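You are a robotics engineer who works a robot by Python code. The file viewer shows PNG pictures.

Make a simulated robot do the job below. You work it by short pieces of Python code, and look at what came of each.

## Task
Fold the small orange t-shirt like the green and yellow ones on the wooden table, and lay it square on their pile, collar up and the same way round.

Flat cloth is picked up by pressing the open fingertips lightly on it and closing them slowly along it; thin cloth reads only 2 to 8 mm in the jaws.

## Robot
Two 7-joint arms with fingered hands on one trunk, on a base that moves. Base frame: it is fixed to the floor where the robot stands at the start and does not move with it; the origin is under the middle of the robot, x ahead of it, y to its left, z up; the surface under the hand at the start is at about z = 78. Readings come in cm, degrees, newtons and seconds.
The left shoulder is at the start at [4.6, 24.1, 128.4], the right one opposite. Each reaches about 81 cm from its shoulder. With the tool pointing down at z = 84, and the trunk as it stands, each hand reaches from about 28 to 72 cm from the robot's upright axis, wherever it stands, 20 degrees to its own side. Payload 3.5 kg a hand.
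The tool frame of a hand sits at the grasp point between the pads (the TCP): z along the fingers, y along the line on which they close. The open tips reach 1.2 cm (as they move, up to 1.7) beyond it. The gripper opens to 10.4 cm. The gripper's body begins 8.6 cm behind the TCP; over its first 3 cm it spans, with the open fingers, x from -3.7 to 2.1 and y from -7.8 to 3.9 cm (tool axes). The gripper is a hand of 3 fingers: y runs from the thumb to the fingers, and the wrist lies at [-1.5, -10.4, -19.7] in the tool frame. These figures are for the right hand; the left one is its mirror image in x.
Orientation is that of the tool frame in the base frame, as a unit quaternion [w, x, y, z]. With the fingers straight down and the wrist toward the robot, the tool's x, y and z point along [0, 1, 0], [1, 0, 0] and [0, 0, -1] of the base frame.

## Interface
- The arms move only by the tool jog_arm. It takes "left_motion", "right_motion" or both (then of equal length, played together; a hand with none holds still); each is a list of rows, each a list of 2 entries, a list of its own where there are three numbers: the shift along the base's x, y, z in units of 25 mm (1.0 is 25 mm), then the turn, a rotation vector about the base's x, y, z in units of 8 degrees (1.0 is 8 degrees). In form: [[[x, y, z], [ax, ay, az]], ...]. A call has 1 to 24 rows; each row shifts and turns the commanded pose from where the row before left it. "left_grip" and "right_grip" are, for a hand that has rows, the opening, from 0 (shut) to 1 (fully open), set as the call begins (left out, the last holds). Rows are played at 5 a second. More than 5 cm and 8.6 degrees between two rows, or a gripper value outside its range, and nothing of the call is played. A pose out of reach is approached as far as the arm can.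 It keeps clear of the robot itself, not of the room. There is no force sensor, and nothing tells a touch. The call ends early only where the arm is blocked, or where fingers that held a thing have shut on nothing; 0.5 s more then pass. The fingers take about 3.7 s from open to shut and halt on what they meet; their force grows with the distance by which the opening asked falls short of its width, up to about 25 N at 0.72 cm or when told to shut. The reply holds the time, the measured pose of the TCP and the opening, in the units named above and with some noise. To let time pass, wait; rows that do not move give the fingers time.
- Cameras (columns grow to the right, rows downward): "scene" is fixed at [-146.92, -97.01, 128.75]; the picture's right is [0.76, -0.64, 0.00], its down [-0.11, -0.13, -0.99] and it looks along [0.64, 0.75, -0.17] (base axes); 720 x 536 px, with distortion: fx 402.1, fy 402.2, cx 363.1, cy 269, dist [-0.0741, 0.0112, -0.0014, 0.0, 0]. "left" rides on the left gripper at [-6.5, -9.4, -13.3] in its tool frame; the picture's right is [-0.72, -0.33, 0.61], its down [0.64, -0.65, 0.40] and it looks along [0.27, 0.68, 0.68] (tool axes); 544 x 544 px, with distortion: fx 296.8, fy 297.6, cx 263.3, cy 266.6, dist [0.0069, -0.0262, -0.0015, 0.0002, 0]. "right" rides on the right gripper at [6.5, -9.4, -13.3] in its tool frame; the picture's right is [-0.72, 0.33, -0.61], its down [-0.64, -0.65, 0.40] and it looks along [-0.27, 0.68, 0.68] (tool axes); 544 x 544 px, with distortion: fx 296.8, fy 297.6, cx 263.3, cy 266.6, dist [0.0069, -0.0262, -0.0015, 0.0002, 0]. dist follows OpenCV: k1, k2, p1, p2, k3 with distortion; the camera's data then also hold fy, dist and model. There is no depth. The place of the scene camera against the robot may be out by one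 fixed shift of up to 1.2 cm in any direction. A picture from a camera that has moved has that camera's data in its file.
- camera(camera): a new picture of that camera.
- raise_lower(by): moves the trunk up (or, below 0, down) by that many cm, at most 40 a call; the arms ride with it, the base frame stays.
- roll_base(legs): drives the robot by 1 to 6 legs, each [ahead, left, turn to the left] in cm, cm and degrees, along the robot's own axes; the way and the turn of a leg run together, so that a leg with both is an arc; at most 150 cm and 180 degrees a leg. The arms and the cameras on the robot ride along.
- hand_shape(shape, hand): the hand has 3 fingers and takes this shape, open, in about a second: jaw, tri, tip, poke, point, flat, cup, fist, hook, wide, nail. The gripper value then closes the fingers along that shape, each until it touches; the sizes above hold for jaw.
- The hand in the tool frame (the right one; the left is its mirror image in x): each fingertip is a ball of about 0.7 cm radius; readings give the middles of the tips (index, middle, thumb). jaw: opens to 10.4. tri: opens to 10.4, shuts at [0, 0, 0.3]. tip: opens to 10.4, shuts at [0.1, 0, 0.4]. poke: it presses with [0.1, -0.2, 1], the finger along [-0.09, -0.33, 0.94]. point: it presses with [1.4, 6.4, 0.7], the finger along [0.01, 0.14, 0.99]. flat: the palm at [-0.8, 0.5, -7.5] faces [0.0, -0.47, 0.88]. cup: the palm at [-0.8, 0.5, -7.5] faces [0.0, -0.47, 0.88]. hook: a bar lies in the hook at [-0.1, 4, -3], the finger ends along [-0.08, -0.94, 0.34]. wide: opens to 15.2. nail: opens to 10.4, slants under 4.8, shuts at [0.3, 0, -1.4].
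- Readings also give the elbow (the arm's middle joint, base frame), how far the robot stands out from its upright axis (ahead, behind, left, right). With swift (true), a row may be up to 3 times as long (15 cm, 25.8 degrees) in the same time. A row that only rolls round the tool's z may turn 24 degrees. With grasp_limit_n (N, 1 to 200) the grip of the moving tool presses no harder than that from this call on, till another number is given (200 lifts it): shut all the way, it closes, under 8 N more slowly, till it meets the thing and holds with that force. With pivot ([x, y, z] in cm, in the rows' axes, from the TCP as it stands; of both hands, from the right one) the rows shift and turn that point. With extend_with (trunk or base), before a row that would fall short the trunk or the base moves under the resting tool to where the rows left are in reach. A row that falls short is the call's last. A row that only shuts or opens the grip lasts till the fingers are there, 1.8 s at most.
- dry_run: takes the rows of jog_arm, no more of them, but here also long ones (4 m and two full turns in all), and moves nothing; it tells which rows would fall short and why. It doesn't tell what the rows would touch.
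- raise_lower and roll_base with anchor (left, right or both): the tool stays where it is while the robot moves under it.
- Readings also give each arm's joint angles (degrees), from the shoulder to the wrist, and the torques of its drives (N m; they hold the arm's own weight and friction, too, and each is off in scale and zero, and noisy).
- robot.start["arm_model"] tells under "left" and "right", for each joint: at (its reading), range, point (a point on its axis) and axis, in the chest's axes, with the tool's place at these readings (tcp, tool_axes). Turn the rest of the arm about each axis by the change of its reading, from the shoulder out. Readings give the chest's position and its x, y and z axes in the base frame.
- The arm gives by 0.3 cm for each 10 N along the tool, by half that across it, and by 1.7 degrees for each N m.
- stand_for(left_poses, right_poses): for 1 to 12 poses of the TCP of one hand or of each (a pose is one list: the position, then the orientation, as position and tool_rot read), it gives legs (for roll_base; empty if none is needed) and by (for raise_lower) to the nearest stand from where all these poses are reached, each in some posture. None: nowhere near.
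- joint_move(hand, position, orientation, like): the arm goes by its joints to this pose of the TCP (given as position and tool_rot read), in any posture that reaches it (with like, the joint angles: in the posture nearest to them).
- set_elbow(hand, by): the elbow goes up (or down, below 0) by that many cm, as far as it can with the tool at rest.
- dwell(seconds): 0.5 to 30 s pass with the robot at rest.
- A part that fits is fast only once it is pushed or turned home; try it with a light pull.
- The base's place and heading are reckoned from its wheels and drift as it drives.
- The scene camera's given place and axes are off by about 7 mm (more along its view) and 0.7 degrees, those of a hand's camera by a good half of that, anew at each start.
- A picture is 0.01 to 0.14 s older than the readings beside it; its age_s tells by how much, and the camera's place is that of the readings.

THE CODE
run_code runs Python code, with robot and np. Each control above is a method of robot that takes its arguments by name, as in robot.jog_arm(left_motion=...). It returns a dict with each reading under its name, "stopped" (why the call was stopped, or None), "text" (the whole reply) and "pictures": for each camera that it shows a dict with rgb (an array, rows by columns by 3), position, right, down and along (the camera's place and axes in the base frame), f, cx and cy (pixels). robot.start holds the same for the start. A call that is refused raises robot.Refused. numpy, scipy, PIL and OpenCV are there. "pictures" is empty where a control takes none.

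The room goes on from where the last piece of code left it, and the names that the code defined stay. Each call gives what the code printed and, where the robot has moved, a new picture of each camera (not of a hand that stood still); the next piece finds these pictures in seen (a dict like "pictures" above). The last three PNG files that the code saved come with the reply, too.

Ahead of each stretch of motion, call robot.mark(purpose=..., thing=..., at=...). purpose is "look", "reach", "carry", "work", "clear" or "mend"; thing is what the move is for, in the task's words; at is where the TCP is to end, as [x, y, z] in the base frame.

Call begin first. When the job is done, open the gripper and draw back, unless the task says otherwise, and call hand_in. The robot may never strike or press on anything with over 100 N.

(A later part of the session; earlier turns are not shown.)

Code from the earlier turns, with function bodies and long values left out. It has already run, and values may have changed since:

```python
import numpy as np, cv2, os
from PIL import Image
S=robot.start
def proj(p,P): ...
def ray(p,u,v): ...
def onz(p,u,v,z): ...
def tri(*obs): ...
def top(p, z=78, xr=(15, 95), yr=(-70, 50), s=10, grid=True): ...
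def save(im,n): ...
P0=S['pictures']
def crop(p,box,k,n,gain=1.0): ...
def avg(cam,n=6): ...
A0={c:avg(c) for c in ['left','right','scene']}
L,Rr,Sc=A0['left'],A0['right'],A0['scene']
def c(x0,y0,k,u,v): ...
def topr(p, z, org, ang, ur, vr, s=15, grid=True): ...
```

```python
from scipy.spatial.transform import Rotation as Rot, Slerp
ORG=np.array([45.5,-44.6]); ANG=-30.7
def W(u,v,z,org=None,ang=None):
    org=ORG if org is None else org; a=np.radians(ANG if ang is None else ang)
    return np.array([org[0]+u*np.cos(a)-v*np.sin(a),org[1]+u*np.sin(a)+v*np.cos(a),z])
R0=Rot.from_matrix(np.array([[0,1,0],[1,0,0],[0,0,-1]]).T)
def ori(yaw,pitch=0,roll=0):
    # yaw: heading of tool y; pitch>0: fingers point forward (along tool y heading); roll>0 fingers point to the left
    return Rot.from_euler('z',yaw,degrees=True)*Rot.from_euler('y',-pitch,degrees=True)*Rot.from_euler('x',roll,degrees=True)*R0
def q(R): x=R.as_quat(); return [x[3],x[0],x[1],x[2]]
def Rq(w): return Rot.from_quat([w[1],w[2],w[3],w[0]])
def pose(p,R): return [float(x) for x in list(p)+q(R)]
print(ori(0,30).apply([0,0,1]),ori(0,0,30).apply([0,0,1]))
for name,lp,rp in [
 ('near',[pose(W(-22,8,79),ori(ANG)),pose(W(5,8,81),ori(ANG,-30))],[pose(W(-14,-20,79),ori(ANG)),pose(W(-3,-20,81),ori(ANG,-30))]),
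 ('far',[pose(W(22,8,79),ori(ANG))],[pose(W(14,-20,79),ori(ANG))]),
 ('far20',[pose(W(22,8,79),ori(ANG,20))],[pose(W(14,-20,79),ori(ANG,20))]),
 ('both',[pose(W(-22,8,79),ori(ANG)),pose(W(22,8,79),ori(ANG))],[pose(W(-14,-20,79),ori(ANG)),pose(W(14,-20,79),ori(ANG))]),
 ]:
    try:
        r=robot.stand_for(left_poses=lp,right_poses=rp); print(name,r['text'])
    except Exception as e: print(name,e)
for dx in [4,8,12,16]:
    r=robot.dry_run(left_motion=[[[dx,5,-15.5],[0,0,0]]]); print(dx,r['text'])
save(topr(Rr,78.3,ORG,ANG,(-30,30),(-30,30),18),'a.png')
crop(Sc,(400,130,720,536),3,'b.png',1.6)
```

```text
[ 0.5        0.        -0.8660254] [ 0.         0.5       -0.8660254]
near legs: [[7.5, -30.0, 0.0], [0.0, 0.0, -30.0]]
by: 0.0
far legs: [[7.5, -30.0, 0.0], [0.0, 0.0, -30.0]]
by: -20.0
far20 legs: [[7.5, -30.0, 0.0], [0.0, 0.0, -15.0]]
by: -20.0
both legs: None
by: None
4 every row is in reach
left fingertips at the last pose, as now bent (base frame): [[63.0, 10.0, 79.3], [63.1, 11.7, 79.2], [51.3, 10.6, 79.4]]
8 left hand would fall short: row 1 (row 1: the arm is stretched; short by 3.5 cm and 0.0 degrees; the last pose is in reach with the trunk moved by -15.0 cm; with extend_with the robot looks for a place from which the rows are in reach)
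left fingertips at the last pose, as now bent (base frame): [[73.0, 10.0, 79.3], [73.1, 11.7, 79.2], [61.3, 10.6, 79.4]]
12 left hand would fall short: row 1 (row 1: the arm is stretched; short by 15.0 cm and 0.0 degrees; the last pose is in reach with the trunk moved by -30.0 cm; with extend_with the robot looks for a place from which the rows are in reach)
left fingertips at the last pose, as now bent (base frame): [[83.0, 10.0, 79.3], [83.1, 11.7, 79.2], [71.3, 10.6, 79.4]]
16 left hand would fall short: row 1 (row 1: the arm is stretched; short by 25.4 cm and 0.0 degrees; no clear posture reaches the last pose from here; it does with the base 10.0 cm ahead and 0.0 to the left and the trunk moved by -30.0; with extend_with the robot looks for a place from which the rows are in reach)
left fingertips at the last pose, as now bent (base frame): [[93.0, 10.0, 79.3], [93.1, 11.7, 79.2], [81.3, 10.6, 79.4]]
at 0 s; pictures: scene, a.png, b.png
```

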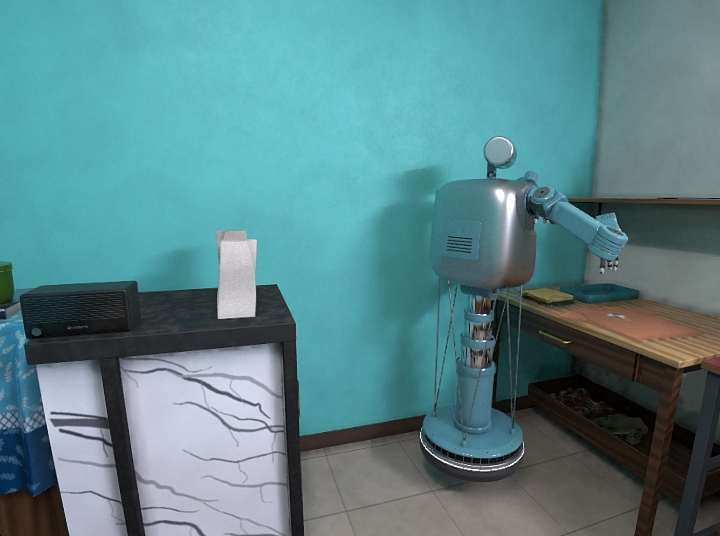

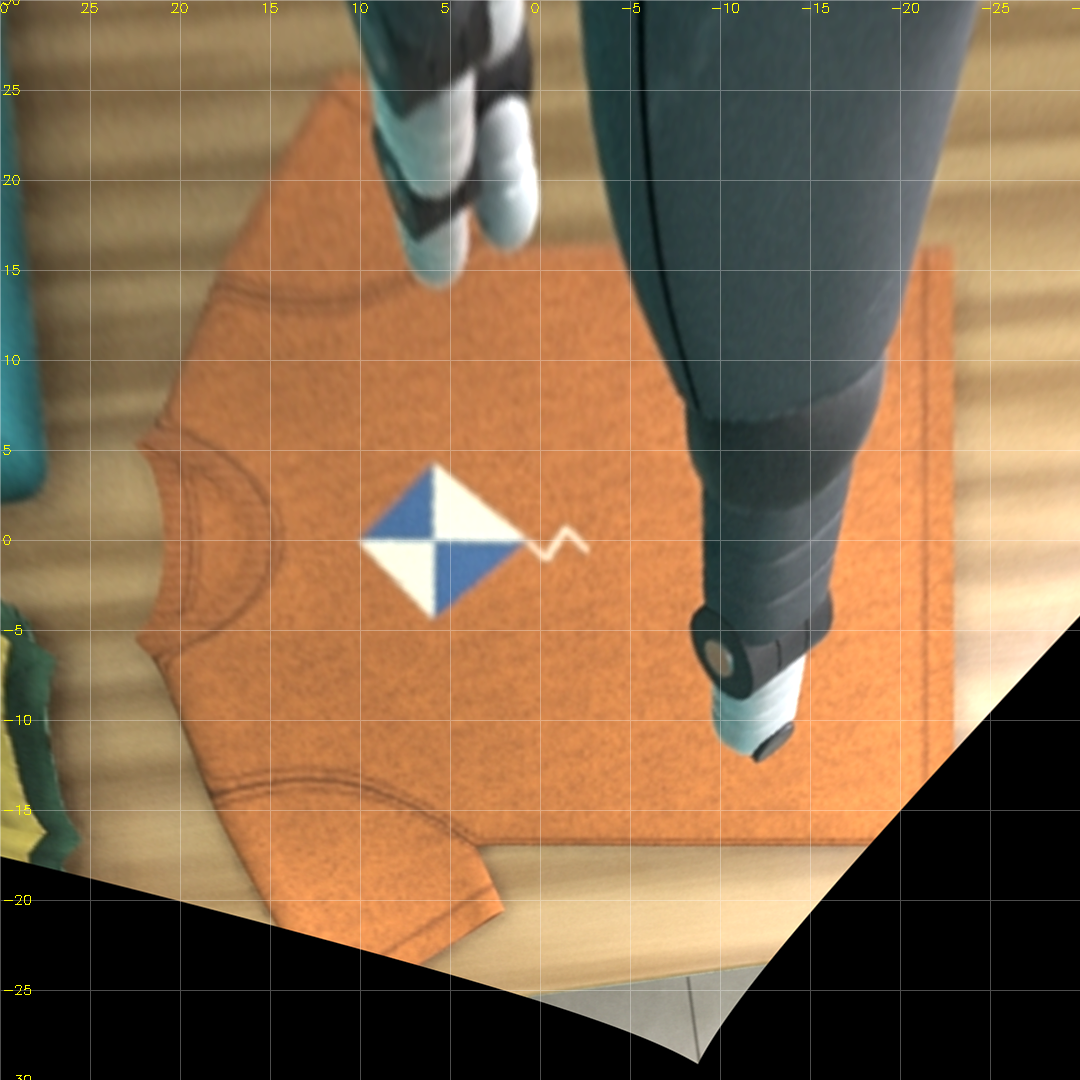

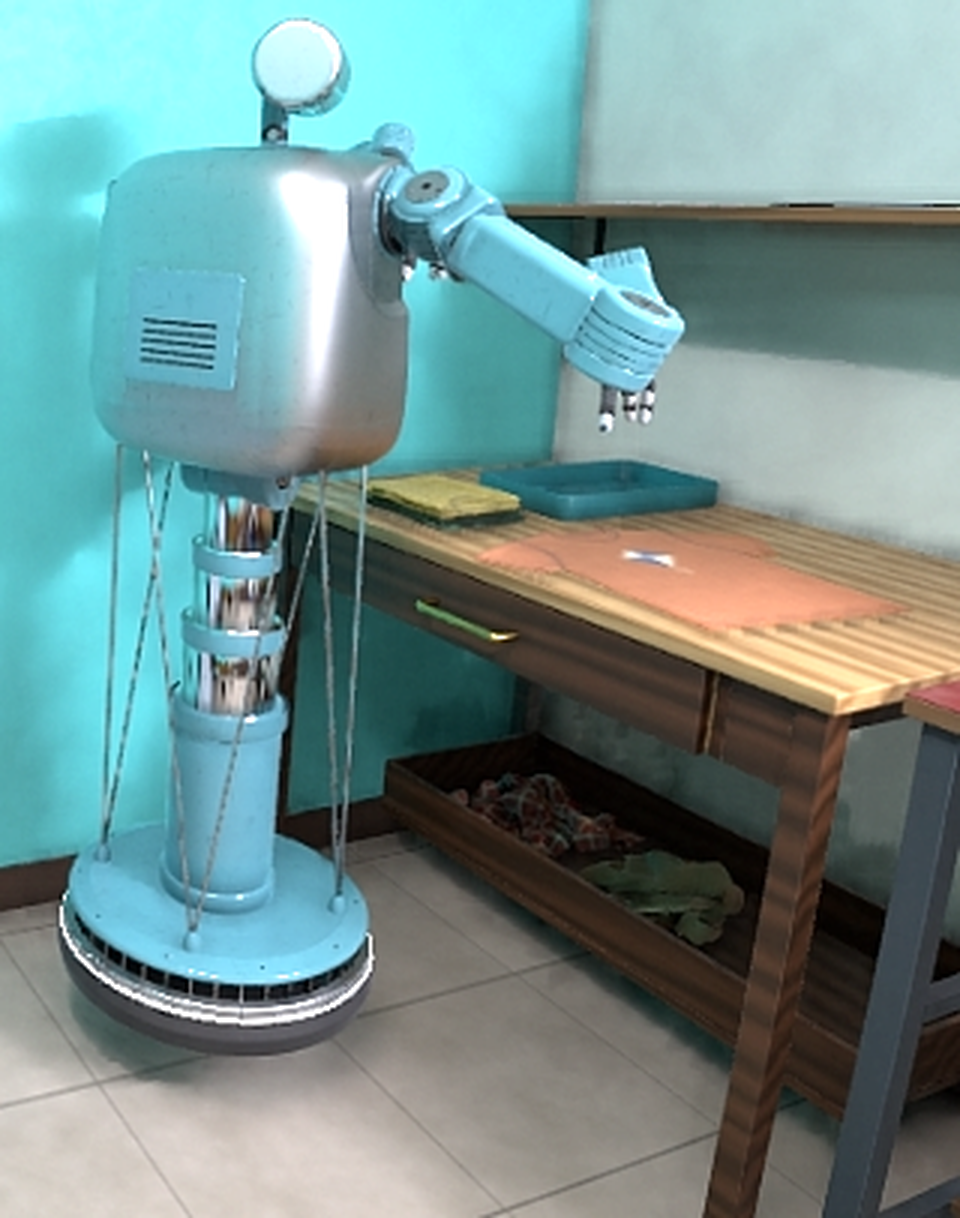

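```python
TA=np.radians(-22.5); tu=np.array([np.cos(TA),np.sin(TA),0]); tv=np.array([-np.sin(TA),np.cos(TA),0])
def T(X): return np.round([X@tu,X@tv,X[2]],1)
def SH(X):
    a=np.radians(ANG); d=np.array(X[:2])-ORG
    return np.round([d[0]*np.cos(a)+d[1]*np.sin(a),-d[0]*np.sin(a)+d[1]*np.cos(a),X[2]],2)
for uv in [(590/2,953/2),(820/2,956/2),(1080/2,950/2)]: print('edge L',T(onz(L,*uv,78)))
for uv in [(0,830/2),(170/2,1085/2)]: print('edge R',T(onz(Rr,*uv,78)))
print('corner S',T(onz(Sc,480+1000/5,230+655/5,78)))
for z in [112,116,120,124]:
    print(z,'shelf L',T(onz(L,100/2,258/2,z)),T(onz(L,130/2,268/2,z)),T(onz(L,340/2,0,z)))
for uu in [70,75,80,85]:
    for px in [(400+600/3,130+216/3),(400+958/3,130+220/3)]:
        o,d=ray(Sc,*px); X=o+d*(uu-o@tu)/(d@tu); print(uu,'shelf S',T(X))
for px in [(400+418/3,130+603/3),(400+495/3,130+638/3),(400+770/3,130+1020/3)]:
    for uu in [33,36,39]:
        o,d=ray(Sc,*px); X=o+d*(uu-o@tu)/(d@tu); print('handle/low',T(X))
print('shirt',T(W(0,0,78)),T(W(-26,10.5,78)),T(W(26,10.5,78)),T(W(-16.7,-22.8,78)),T(W(16.4,-22.8,78)))

AM=S['arm_model']
def fk(side,qd):
    m=AM[side]; R=np.eye(3); t=np.zeros(3); pts=[]; axs=[]
    for i in range(7):
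        p=np.array(m['point'][i]); a=np.array(m['axis'][i]); a=a/np.linalg.norm(a)
        pts.append(R@p+t); axs.append(R@a)
        Ri=Rot.from_rotvec(a*np.radians(qd[i]-m['at'][i])).as_matrix()
        t=t+R@(p-Ri@p); R=R@Ri
    return R@np.array(m['tcp'])+t, R@np.array(m['tool_axes']).T, np.array(pts), np.array(axs)
print(fk('left',AM['left']['at'])[:2])
for s in ['left','right']:
    print(np.round(fk(s,[0,0,0,0,0,0,0])[2],1), np.round(fk(s,[0]*7)[0],1))
```

```text
edge L [34.2 41.5 78. ]
edge L [34.1 21.9 78. ]
edge L [33.8  6.3 78. ]
edge R [ 34.  -19.6  78. ]
edge R [ 34. -33.  78.]
corner S [ 35.3 -65.2  78. ]
112 shelf L [430.1 390.1 112. ] [247.7 207.4 112. ] [256.2  82.  112. ]
116 shelf L [350.4 312.2 116. ] [205.1 166.6 116. ] [211.9  66.7 116. ]
120 shelf L [270.7 234.2 120. ] [162.5 125.8 120. ] [167.5  51.4 120. ]
124 shelf L [191.  156.3 124. ] [119.9  85.  124. ] [123.2  36.1 124. ]
70 shelf S [ 70.    3.4 128.4]
70 shelf S [ 70.  -50.4 128.7]
75 shelf S [ 75.    7.8 128.4]
75 shelf S [ 75.  -47.5 128.7]
80 shelf S [ 80.   12.2 128.4]
80 shelf S [ 80.  -44.7 128.7]
85 shelf S [ 85.   16.7 128.4]
85 shelf S [ 85.  -41.9 128.7]
handle/low [33.  -2.6 69. ]
handle/low [36.   0.6 67.7]
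handle/low [39.   3.9 66.3]
handle/low [ 33.  -18.5  68.8]
handle/low [ 36.  -15.6  67.4]
handle/low [ 39.  -12.7  66. ]
handle/low [ 33.  -65.3  38.3]
handle/low [ 36.  -63.5  36.3]
handle/low [ 39.  -61.7  34.2]
shirt [ 59.1 -23.8  78. ] [34.9 -9.7 78. ] [ 86.3 -17.1  78. ] [ 39.3 -44.   78. ] [ 72.1 -48.7  78. ]
(array([45.24, -1.91, -6.92]), array([[-1.000e-04,  9.974e-01,  7.260e-02],
       [ 1.000e+00,  1.000e-04,  5.000e-04],
       [ 5.000e-04,  7.260e-02, -9.974e-01]]))
[[  2.   17.4   0. ]
 [  2.   24.    0. ]
 [  2.   24.1  -9. ]
 [  4.9  24.1 -30.2]
 [  2.   24.1 -39.1]
 [  2.   24.1 -58. ]
 [  2.   24.1 -63.5]] [ -1.5  22.6 -80. ]
[[  2.  -17.4   0. ]
 [  2.  -24.    0. ]
 [  2.  -24.1  -9.1]
 [  4.9 -24.  -30.2]
 [  2.  -24.  -39.1]
 [  2.  -24.  -58. ]
 [  2.  -24.  -63.5]] [ -1.5 -22.5 -80. ]
at 0 s; pictures: none, as the robot has not moved
```

```python
ST={'r':S}
def cur(side,r=None):
    r=r or ST['r']; return np.array(r[side+'_position'],float),Rq(r[side+'_tool_rot'])
def rows_from(p0,Rs,seq):
    out=[]
    for p,R in seq:
        out.append([((np.array(p)-p0)/2.5).tolist(),((R*Rs.inv()).as_rotvec(degrees=True)/8).tolist()]); p0=np.array(p,float);Rs=R
    return out
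def SO(yaw,tilt=0,lean=0):
    # tool down, heading yaw in the shirt frame; tilt>0: fingers point to +u; lean>0: fingers point to +v
    return Rot.from_euler('z',ANG,degrees=True)*Rot.from_euler('x',lean,degrees=True)*Rot.from_euler('y',-tilt,degrees=True)*ori(yaw)
def emu(seq,D,v0,dz,hd=0):
    b=W(-D,v0,0); Z=Rot.from_euler('z',-(ANG+hd),degrees=True)
    return [(Z.apply(p-b)+np.array([-0.6,0,-dz]),Z*R) for p,R in seq]
def dry(Ls=None,Rs=None,show=True):
    kw={}
    if Ls: kw['left_motion']=rows_from(*cur('left'),Ls)
    if Rs: kw['right_motion']=rows_from(*cur('right'),Rs)
    r=robot.dry_run(**kw)
    t=[l for l in r['text'].split('\n') if 'fingertips' not in l]
    if show: print('\n'.join(t))
    return r
for D,dz in [(54,-12),(55,-15),(56,-18)]:
  for yl,yr in [(-80,85),(-60,70)]:
    Ls=[(W(-22.5,9,90),SO(yl)),(W(-22.5,9,79.5),SO(yl)),(W(-12,9,91),SO(yl)),(W(5.5,9,80.5),SO(yl,-10))]
    Rs=[(W(-15.3,-19,90),SO(yr)),(W(-15.3,-19,79.5),SO(yr)),(W(-10,-19,86),SO(yr,-10)),(W(-1.5,-19,80.5),SO(yr,-30))]
    print(D,dz,yl,yr); dry(emu(Ls,D,-5,dz),emu(Rs,D,-5,dz))
```

```text
54 -12 -80 85
left hand would fall short: row 4 (row 4: the arm is stretched; short by 1.2 cm and 0.0 degrees; the last pose is in reach with the trunk moved by -15.0 cm; with extend_with the robot looks for a place from which the rows are in reach)
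right hand would fall short: row 4 (row 4: the arm is stretched; short by 1.5 cm and 3.0 degrees; the last pose is in reach with the trunk moved by -15.0 cm; with extend_with the robot looks for a place from which the rows are in reach)
54 -12 -60 70
every row is in reach
55 -15 -80 85
left hand would fall short: row 4 (row 4: the arm is stretched; short by 1.4 cm and 1.0 degrees; the last pose is in reach with the trunk moved by -15.0 cm; with extend_with the robot looks for a place from which the rows are in reach)
right hand would fall short: row 4 (row 4: the arm is stretched; short by 1.6 cm and 3.0 degrees; the last pose is in reach with the trunk moved by -20.0 cm; with extend_with the robot looks for a place from which the rows are in reach)
55 -15 -60 70
every row is in reach
56 -18 -80 85
left hand would fall short: row 4 (row 4: the arm is stretched; short by 1.8 cm and 1.0 degrees; the last pose is in reach with the trunk moved by -5.0 cm; with extend_with the robot looks for a place from which the rows are in reach)
right hand would fall short: row 4 (row 4: the arm is stretched; short by 1.8 cm and 4.0 degrees; the last pose is in reach with the trunk moved by -20.0 cm; with extend_with the robot looks for a place from which the rows are in reach)
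56 -18 -60 70
every row is in reach
at 0 s; pictures: scene
```

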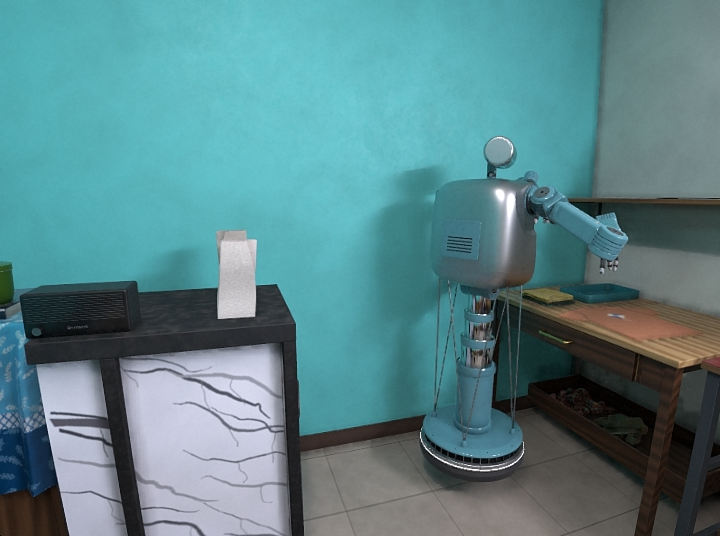

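```python
def leg_to(x,y,h,r=None):
    r=r or ST['r']; x0,y0,h0=r['robot x, y, heading']
    a=np.radians(h0); d=np.array([x-x0,y-y0]); d=np.array([[np.cos(a),np.sin(a)],[-np.sin(a),np.cos(a)]])@d
    th=np.radians(h-h0)
    if abs(th)>1e-4:
        V=np.array([[np.sin(th),-(1-np.cos(th))],[1-np.cos(th),np.sin(th)]])/th; d=np.linalg.solve(V,d)
    return [float(d[0]),float(d[1]),float(h-h0)]
def rep(r,full=False):
    ST['r']=r
    if r['stopped']: print('STOPPED',r['stopped'])
    if full: print(r['text']); return
    for s in ['left','right']:
        print(s,'uvz',SH(r[s+'_position']),'w',r[s+'_gripper_width'],'q',r[s+'_joint angles'])
    print('t',r['time_s'],'base',r['robot x, y, heading'],'chest',r['chest position'])
b=W(-53,-5,0); lg=leg_to(b[0],b[1],ANG); print(b,lg)
robot.mark(purpose='reach',thing='near sleeve and hem of the orange t-shirt',at=W(-22.5,9,79).tolist())
r=robot.roll_base(legs=[lg]); rep(r,True)
```

```text
[ -2.62488498 -21.84048671   0.        ] [3.8570919360429716, -21.789328187438112, -30.8]
time_s: 2.3
left_position: [37.45, -47.25, 118.3]
left_tool_rot: [0.0, 0.869, 0.495, 0.0]
left_gripper_width: 10.37
left_shape: jaw
left_fingertips: [[-0.65, 5.83, 0.3], [1.08, 5.93, 0.42], [0.02, -5.89, 0.28]]
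left_joint angles: [87.4, 6.3, -64.2, 100.5, 47.2, -111.5, 75.3]
left_joint torques: [10.51, -1.64, 5.03, 0.07, -0.38, 0.34, 0.01]
left_elbow: [40.4, -17.9, 126.0]
right_position: [5.41, -71.49, 100.83]
right_tool_rot: [0.0, 0.869, 0.495, 0.0]
right_gripper_width: 10.37
right_shape: jaw
right_fingertips: [[0.61, 5.74, 0.28], [-1.11, 5.89, 0.36], [-0.04, -5.85, 0.14]]
right_joint angles: [-38.6, 55.7, 38.5, 140.8, 51.0, -69.4, 26.5]
right_joint torques: [2.03, 6.26, 4.65, 1.63, -0.11, 0.51, -0.04]
right_elbow: [-31.3, -62.3, 115.5]
trunk travel left (down, up): [-37.9, 37.5]
robot x, y, heading: [-2.28, -21.8, -30.6]
stands out: [55.0, 24.0, 31.0, 58.0]
chest position: [0.05, -22.85, 128.5]
chest axes: [[0.8578, -0.5089, -0.0729], [0.5102, 0.86, 0.0004], [0.0625, -0.0375, 0.9973]]
at 2 s; pictures: scene, right, left
```

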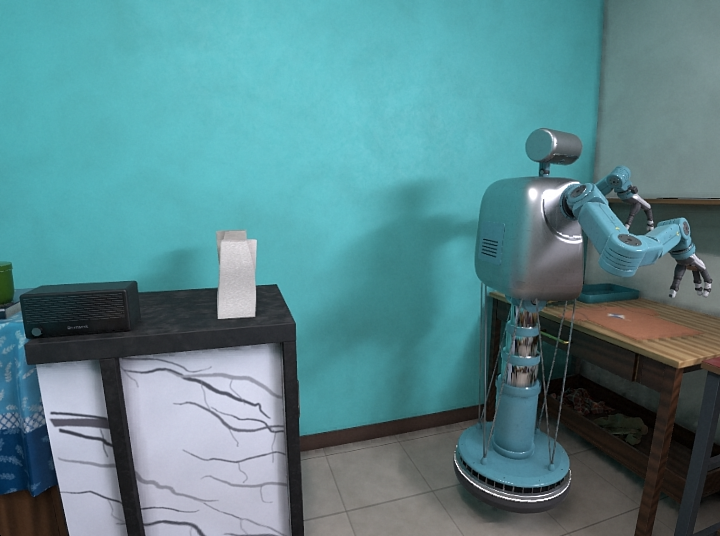

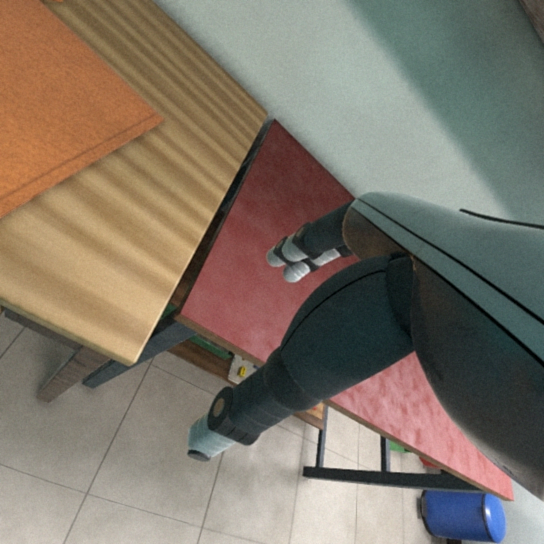

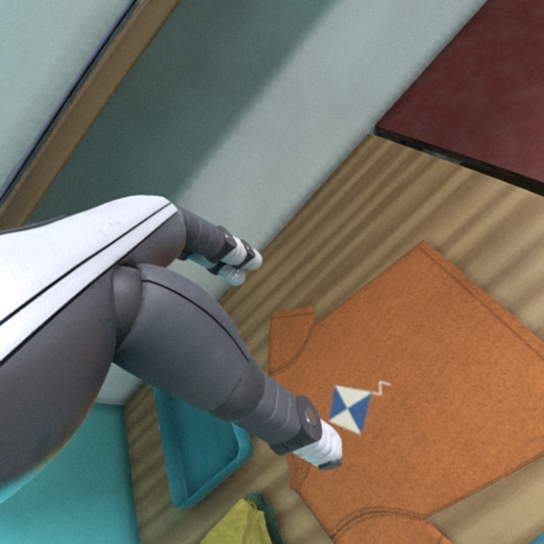

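```python
A1={c:avg(c,4) for c in ['left','right']}
from scipy.interpolate import CubicSpline, PchipInterpolator
from scipy.spatial.transform import RotationSpline
CMD={}
def sync(r=None):
    for s in ['left','right']: CMD[s]=cur(s,r)
def path(start,wps,n,ease=True,ts=None):
    P=np.array([start[0]]+[w[0] for w in wps]); Rs=Rot.concatenate([start[1]]+[w[1] for w in wps])
    if ts is None:
        d=[max(np.linalg.norm(P[i+1]-P[i]),(Rs[i+1]*Rs[i].inv()).magnitude()*180/np.pi*.45,1e-3) for i in range(len(wps))]
        t=np.r_[0,np.cumsum(d)]; t/=t[-1]
    else: t=np.r_[0,ts]
    s=np.arange(1,n+1)/n
    if ease: s=.5*s+.5*(.5-.5*np.cos(np.pi*s))
    s=np.clip(s,0,1)
    f=PchipInterpolator(t,P); sl=Slerp(t,Rs)
    return [(f(x),sl(x)) for x in s]
def play(Ls=None,Rs=None,lg=None,rg=None,check=True,quiet=False,**kw):
    n=len(Ls or Rs); r=None
    for i in range(0,n,24):
        k=dict(kw)
        if Ls:
            k['left_motion']=rows_from(*CMD['left'],Ls[i:i+24])
            if lg is not None: k['left_grip']=lg
        if Rs:
            k['right_motion']=rows_from(*CMD['right'],Rs[i:i+24])
            if rg is not None: k['right_grip']=rg
        if check:
            d=robot.dry_run(**{a:b for a,b in k.items() if a.endswith('motion')})
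            if 'every row is in reach' not in d['text']:
                print(d['text']); raise RuntimeError('not in reach')
        r=robot.jog_arm(**k); ST['r']=r
        if Ls: CMD['left']=Ls[i:i+24][-1]
        if Rs: CMD['right']=Rs[i:i+24][-1]
        if r['stopped']:
            print('STOPPED',r['stopped']); print(r['text']); sync(r); break
    if not quiet: rep(r)
    return r
sync()
Lp=path(CMD['left'],[(W(-22,8.5,101),SO(-60))],14)
Rp=path(CMD['right'],[(W(-15,-19,101),SO(75))],14)
r=play(Lp,Rp,lg=.36,rg=.36)
A2={c:avg(c,4) for c in ['left','right']}
r=robot.raise_lower(by=-14); rep(r,True); sync()
A3={c:avg(c,4) for c in ['left','right']}
save(np.hstack([A2['left']['rgb'],A2['right']['rgb']]),'a.png')
```

```text
left uvz [-21.98   8.51 101.05] w 3.59 q [65.5, 63.1, -79.3, 144.0, 56.2, -56.8, 23.8]
right uvz [-14.99 -19.03 101.  ] w 3.7 q [-47.4, 146.4, 21.9, 122.9, -5.1, 6.3, 97.2]
t 5.8 base [-2.29, -21.83, -30.6] chest [0.07, -22.85, 128.48]
time_s: 8.1
left_position: [31.61, -26.48, 84.25]
left_tool_rot: [-0.027, 0.999, -0.008, -0.044]
left_gripper_width: 3.59
left_shape: jaw
left_fingertips: [[-0.63, 2.61, 0.4], [1.12, 2.59, 0.37], [0.04, -2.73, 0.35]]
left_joint angles: [52.8, 61.0, -65.2, 143.9, 57.1, -62.5, 19.0]
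left_joint torques: [4.7, 0.82, 3.86, 0.82, -0.03, 0.97, -0.01]
left_elbow: [40.8, 10.2, 102.5]
right_position: [22.94, -53.29, 87.1]
right_tool_rot: [0.002, 0.389, 0.921, 0.001]
right_gripper_width: 3.7
right_shape: jaw
right_fingertips: [[0.62, 2.58, 0.37], [-1.1, 2.62, 0.34], [0.01, -2.69, 0.29]]
right_joint angles: [-38.0, 145.2, 19.1, 131.8, 22.4, 0.2, 68.8]
right_joint torques: [9.92, 1.33, 3.74, -0.9, -0.03, 0.14, -0.06]
right_elbow: [2.3, -71.2, 129.0]
trunk travel left (down, up): [-23.9, 51.5]
robot x, y, heading: [-2.29, -21.83, -30.6]
stands out: [42.0, 24.0, 56.0, 48.0]
chest position: [3.4, -24.81, 114.55]
chest axes: [[0.8457, -0.502, -0.1809], [0.5105, 0.8599, 0.0], [0.1556, -0.0923, 0.9835]]
at 8 s; pictures: scene, right, left, a.png
```

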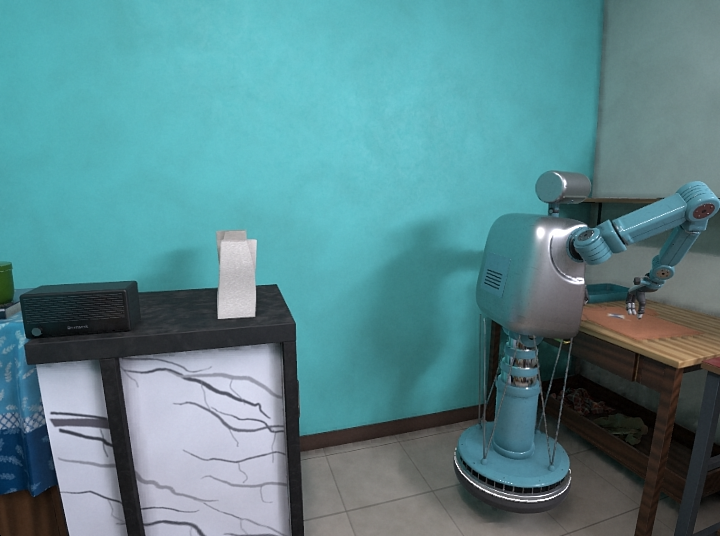

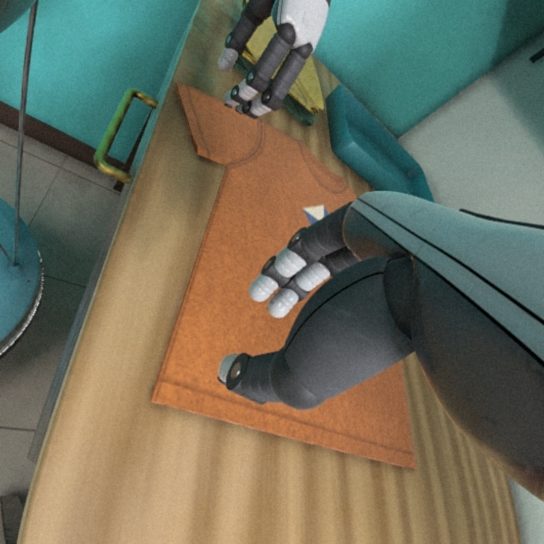

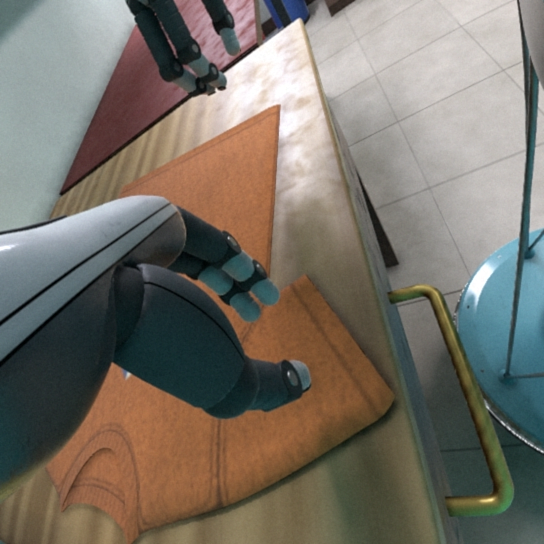

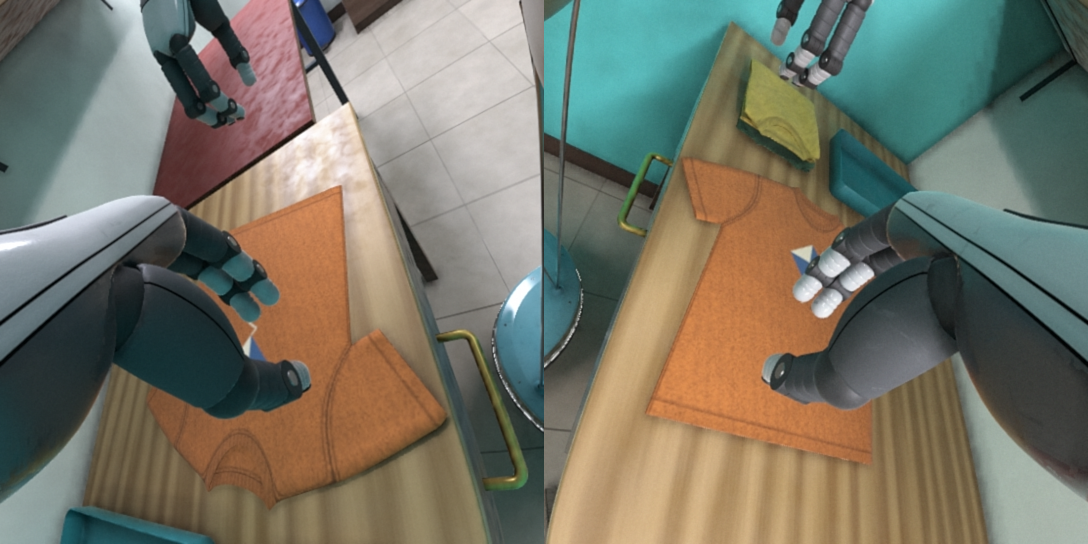

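```python
def zoomgrid(items,n,half=14,k=12):
    tiles=[]
    for p,u,v in items:
        u0,v0=int(round(u))-half,int(round(v))-half
        a=cv2.copyMakeBorder(p['rgb'],40,40,40,40,cv2.BORDER_CONSTANT)[v0+40:v0+40+2*half+1,u0+40:u0+40+2*half+1]
        a=cv2.resize(np.clip(a*1.3,0,255).astype(np.uint8),None,fx=k,fy=k,interpolation=cv2.INTER_CUBIC)
        cu,cv_=int((u-u0+.5)*k),int((v-v0+.5)*k)
        cv2.drawMarker(a,(cu,cv_),(0,0,255),cv2.MARKER_CROSS,14,1); tiles.append(a)
    while len(tiles)%4: tiles.append(np.zeros_like(tiles[0]))
    save(np.vstack([np.hstack(tiles[i:i+4]) for i in range(0,len(tiles),4)]),n)
obs={'hem':[(A2['left'],341,185),(A3['left'],280,104.5),(A2['right'],102,414),(A3['right'],151.5,402)],
'cuffT':[(A2['left'],448,415),(A3['left'],396,397),(A2['right'],138,157),(A3['right'],177.5,82)],
'cuffB':[(A2['left'],377,329),(A3['left'],305,274),(A2['right'],152,219),(A3['right'],196.5,154.5)]}
for k,o in obs.items():
    X,e=tri(*o); print(k,SH(X),e,' LL',SH(tri(*o[:2])[0]),' RR',SH(tri(*o[2:])[0]))
zoomgrid(sum(obs.values(),[]),'z.png',12,12)
save(np.hstack([topr(A3['left'],78.3,ORG,ANG,(-32,20),(-28,28),12),topr(A3['right'],78.3,ORG,ANG,(-32,20),(-28,28),12)]),'a.png')
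save(np.hstack([topr(A2['left'],78.3,ORG,ANG,(-32,30),(-28,28),12),topr(A1['left'],78.3,ORG,ANG,(-32,30),(-28,28),12)]),'b.png')
```

```text
hem [-16.7  -22.7   78.09] [0.15, 0.09, 0.03, 0.11]  LL [-16.99 -22.06  78.55]  RR [-16.89 -22.83  79.02]
cuffT [-26.39  11.72  78.23] [0.29, 0.16, 0.14, 0.39]  LL [-26.93  11.83  80.07]  RR [-26.11  10.82  78.95]
cuffB [-20.54   2.41  78.17] [0.1, 0.07, 0.08, 0.07]  LL [-20.83   2.72  78.87]  RR [-20.58   1.99  78.57]
at 8 s; pictures: z.png, a.png, b.png
```

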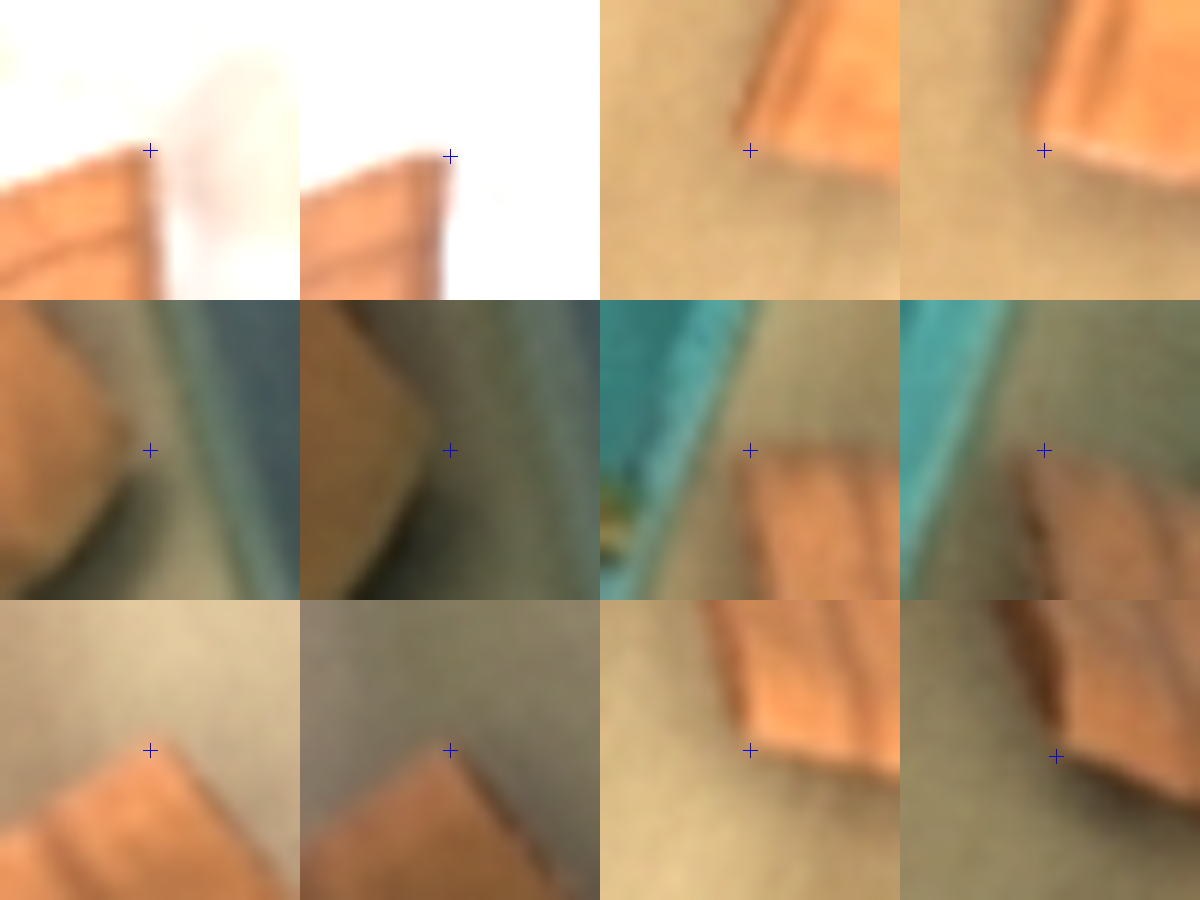

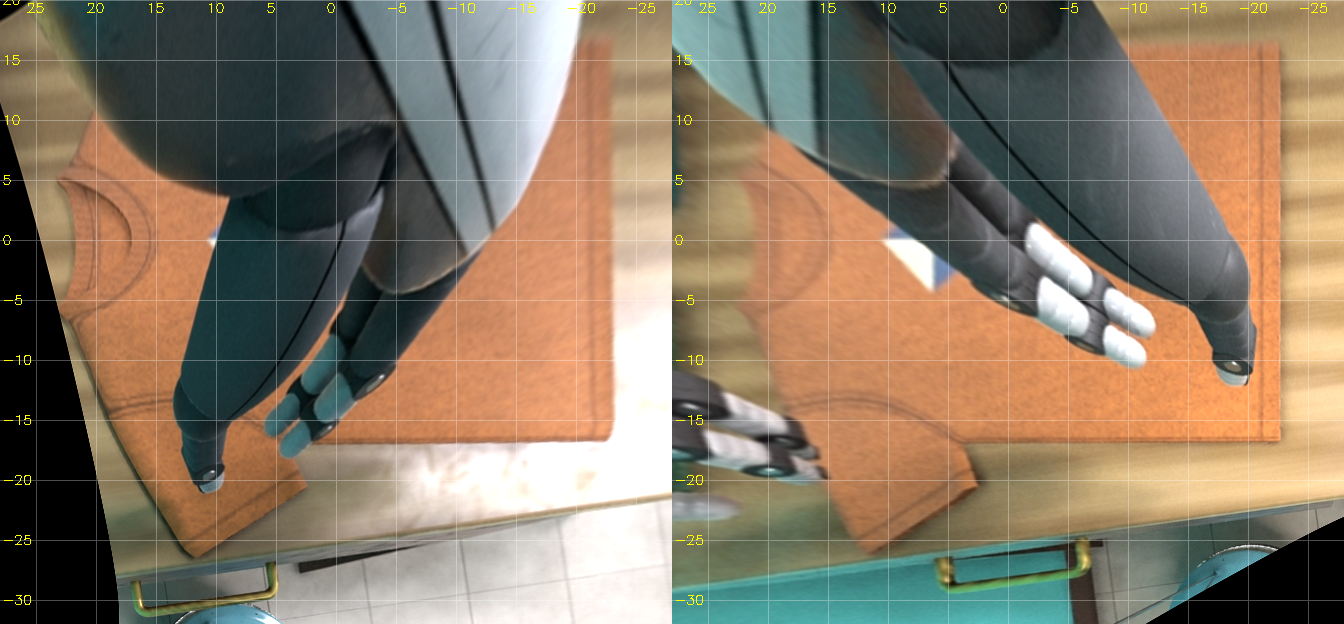

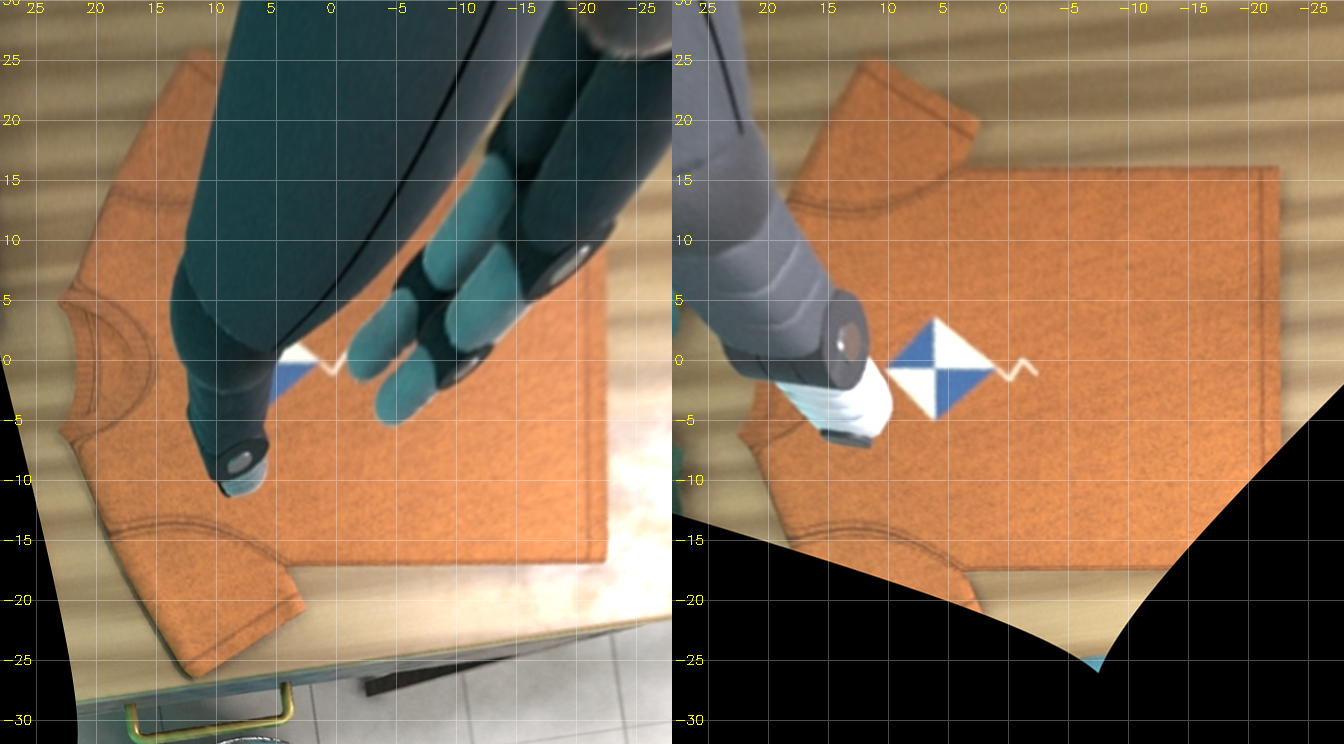

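```python
B={c:avg(c,8) for c in ['left','right']}
crop(B['left'],(20,390,240,544),5,'a.png',1.6)
crop(B['right'],(160,60,380,230),5,'b.png',1.5)
crop(B['left'],(200,250,420,544),4,'c.png',1.6)
```

```text
at 8 s; pictures: a.png, b.png, c.png
```

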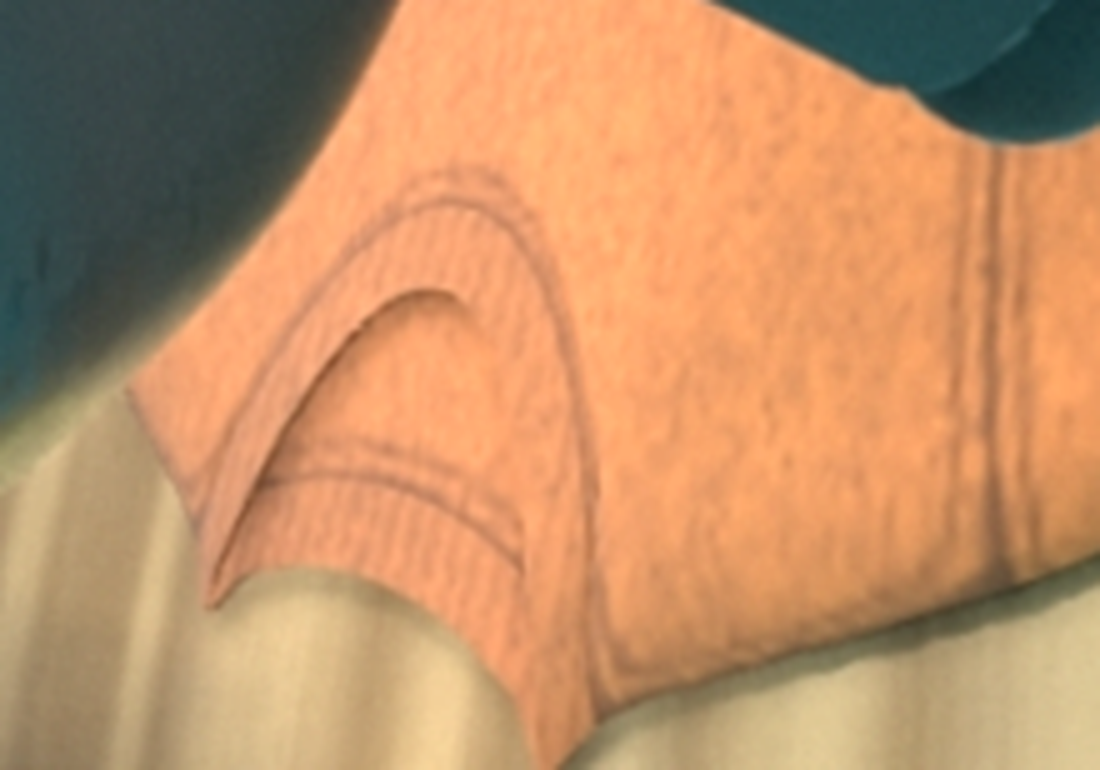

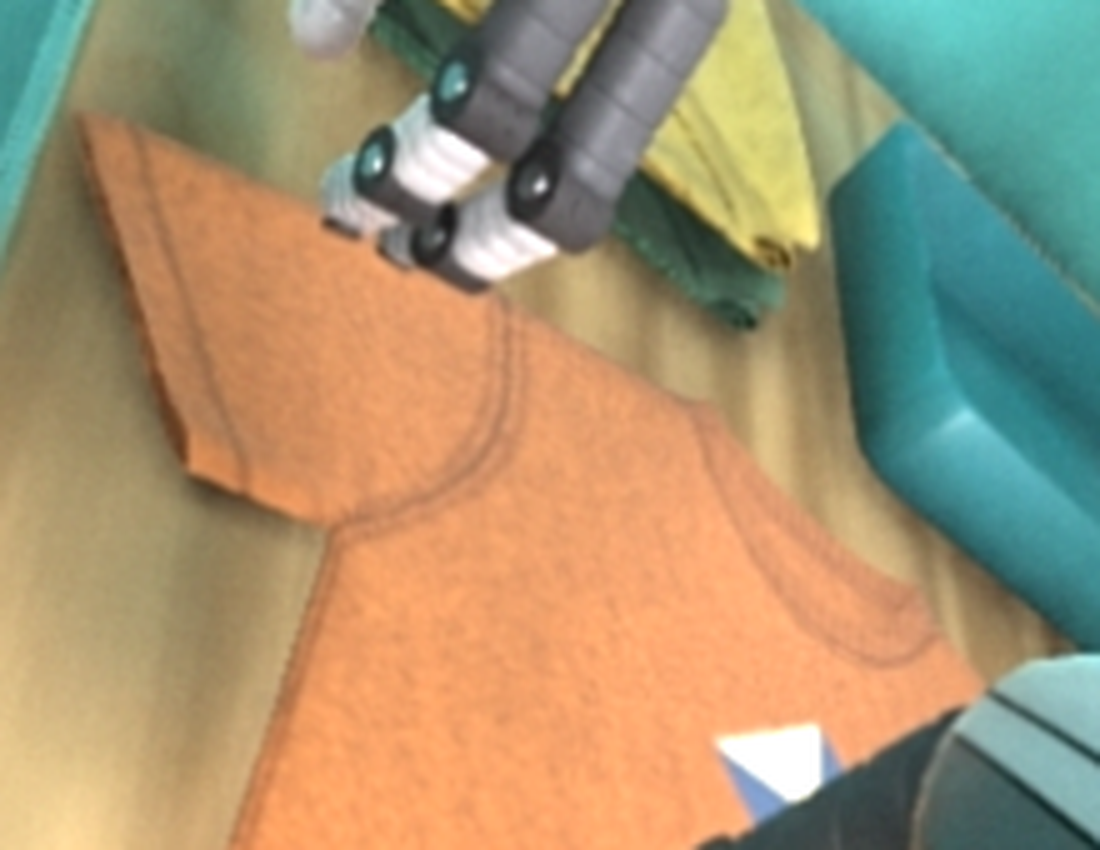

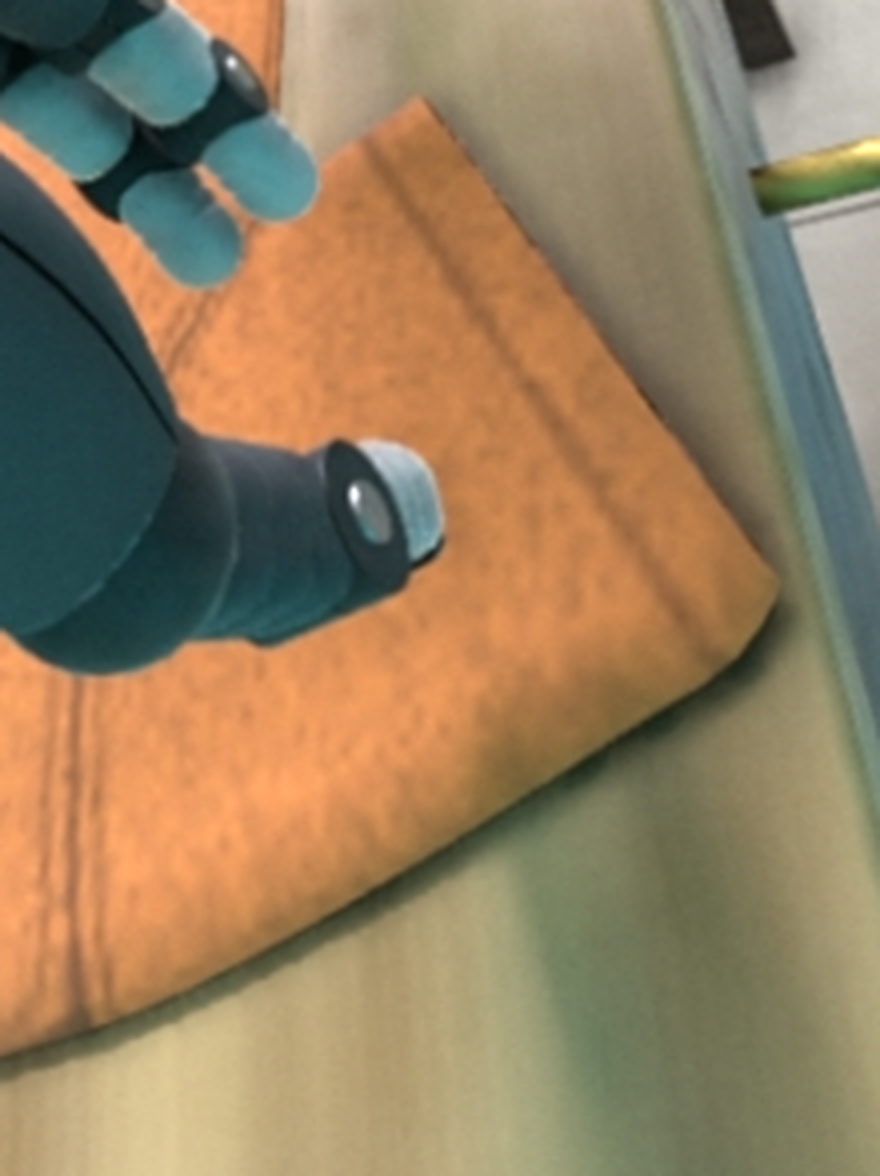

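```python
for yl,yr in [(0,0),(-15,15)]:
  for pit in [0,20]:
    Ls=[(W(-9,18.3,84),SO(yl)),(W(-9,18.3,79.2),SO(yl)),(W(-9,18.3,98),SO(yl,pit/2)),(W(-12,18.3,116),SO(yl,pit)),(W(9,18.3,96),SO(yl,pit/2)),(W(-5,18.3,96),SO(yl,0)),(W(9,18.3,80),SO(yl,-15))]
    Rs=[(p+W(0,-39.1,0)-W(0,0,0),R*SO(yl).inv()*SO(yr)) for p,R in Ls]
    print(yl,yr,pit); dry(Ls,Rs)
```

```text
0 0 0
right hand would fall short: row 2, 7 (row 2: joint 1, 2 at its end (1 is at the shoulder); short by 0.7 cm and 0.0 degrees; another posture of the arm reaches the last pose; with extend_with the robot looks for a place from which the rows are in reach)
0 0 20
left hand would fall short: row 3, 4, 5 (row 3: joint 4 at its end (1 is at the shoulder); short by 7.1 cm and 4.0 degrees; another posture of the arm reaches the last pose; with extend_with the robot looks for a place from which the rows are in reach)
right hand would fall short: row 2, 3, 4, 5, 7 (row 2: joint 1, 2 at its end (1 is at the shoulder); short by 0.7 cm and 0.0 degrees; another posture of the arm reaches the last pose; with extend_with the robot looks for a place from which the rows are in reach)
-15 15 0
right hand would fall short: row 7 (row 7: joint 1, 2 at its end (1 is at the shoulder); short by 6.2 cm and 4.0 degrees; another posture of the arm reaches the last pose; with extend_with the robot looks for a place from which the rows are in reach)
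-15 15 20
left hand would fall short: row 3, 4, 5 (row 3: joint 4 at its end (1 is at the shoulder); short by 4.4 cm and 2.0 degrees; another posture of the arm reaches the last pose; with extend_with the robot looks for a place from which the rows are in reach)
right hand would fall short: row 3, 4, 5, 7 (row 3: joint 4 at its end (1 is at the shoulder); short by 3.5 cm and 2.0 degrees; another posture of the arm reaches the last pose; with extend_with the robot looks for a place from which the rows are in reach)
at 8 s; pictures: scene
```

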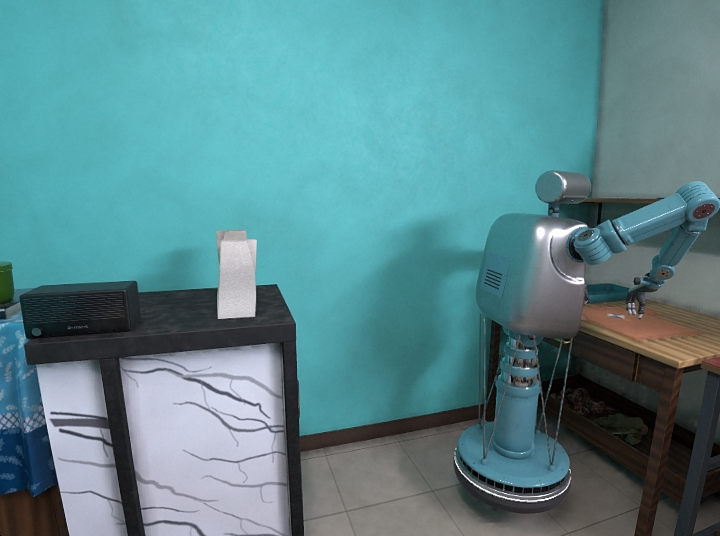

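```python
from scipy.optimize import least_squares
def chest(r=None):
    r=r or ST['r']; return np.array(r['chest position']),np.array(r['chest axes']).T
def fkw(side,qd,ch=None):
    c0,C=ch or chest(); p,R,pts,ax=fk(side,qd); return c0+C@p,C@R,pts@C.T+c0
def ik(side,p,R,q0,ch=None,w=0.004):
    lo,hi=np.array(AM[side]['range']).T; q0=np.clip(np.array(q0,float),lo+.1,hi-.1); Rm=R.as_matrix()
    def f(x):
        a,b,_=fkw(side,x,ch); return np.r_[a-p,Rot.from_matrix(b@Rm.T).as_rotvec()*25,(x-q0)*w]
    s=least_squares(f,q0,bounds=(lo,hi),max_nfev=60); return s.x,np.linalg.norm(s.fun[:6])
qr=np.array(ST['r']['right_joint angles']); print(fkw('right',qr)[0],ST['r']['right_position'])
tp,tR=W(-9,-20.8,85),SO(0)
for q0 in [[40,60,50,120,-50,-70,-20],[20,70,30,120,50,-70,0],[40,60,-50,120,50,-70,20],[0,70,0,120,50,-50,20],[60,50,-60,110,50,-90,50]]:
    x,e=ik('right',tp,tR,q0); print(np.round(x),round(e,2),'elbow',SH(fkw('right',x)[2][3]))
    print('   ',[SH(fkw('right',qr+(x-qr)*t)[0]).round(0).tolist() for t in (.2,.4,.6,.8)])
```

```text
[ 22.91956525 -53.28162253  87.09627551] [22.94, -53.29, 87.1]
[  15.  -12.   -9.  136.  -15. -103.   -3.] 0.0 elbow [-39.38 -21.7   85.09]
    [[-5.0, -31.0, 92.0], [-3.0, -42.0, 92.0], [-5.0, -45.0, 87.0], [-7.0, -37.0, 82.0]]
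[  25.   20.  -27.  136.    6. -106.   34.] 0.01 elbow [-34.78 -37.47  86.87]
    [[-6.0, -32.0, 91.0], [-4.0, -42.0, 90.0], [-6.0, -43.0, 86.0], [-8.0, -35.0, 83.0]]
[  42.   39.  -48.  136.   21. -100.   60.] 0.0 elbow [-29.88 -46.03  94.12]
    [[-6.0, -32.0, 90.0], [-6.0, -42.0, 90.0], [-7.0, -42.0, 86.0], [-8.0, -33.0, 83.0]]
[  30.   28.  -33.  136.   12. -105.   44.] 0.01 elbow [-33.04 -41.11  89.05]
    [[-6.0, -32.0, 90.0], [-5.0, -41.0, 90.0], [-7.0, -42.0, 86.0], [-8.0, -34.0, 83.0]]
[ 54.  46. -62. 136.  26. -95.  71.] 0.0 elbow [-27.63 -48.35  98.51]
    [[-7.0, -33.0, 91.0], [-6.0, -42.0, 90.0], [-8.0, -41.0, 86.0], [-8.0, -32.0, 83.0]]
at 8 s; pictures: none, as the robot has not moved
```

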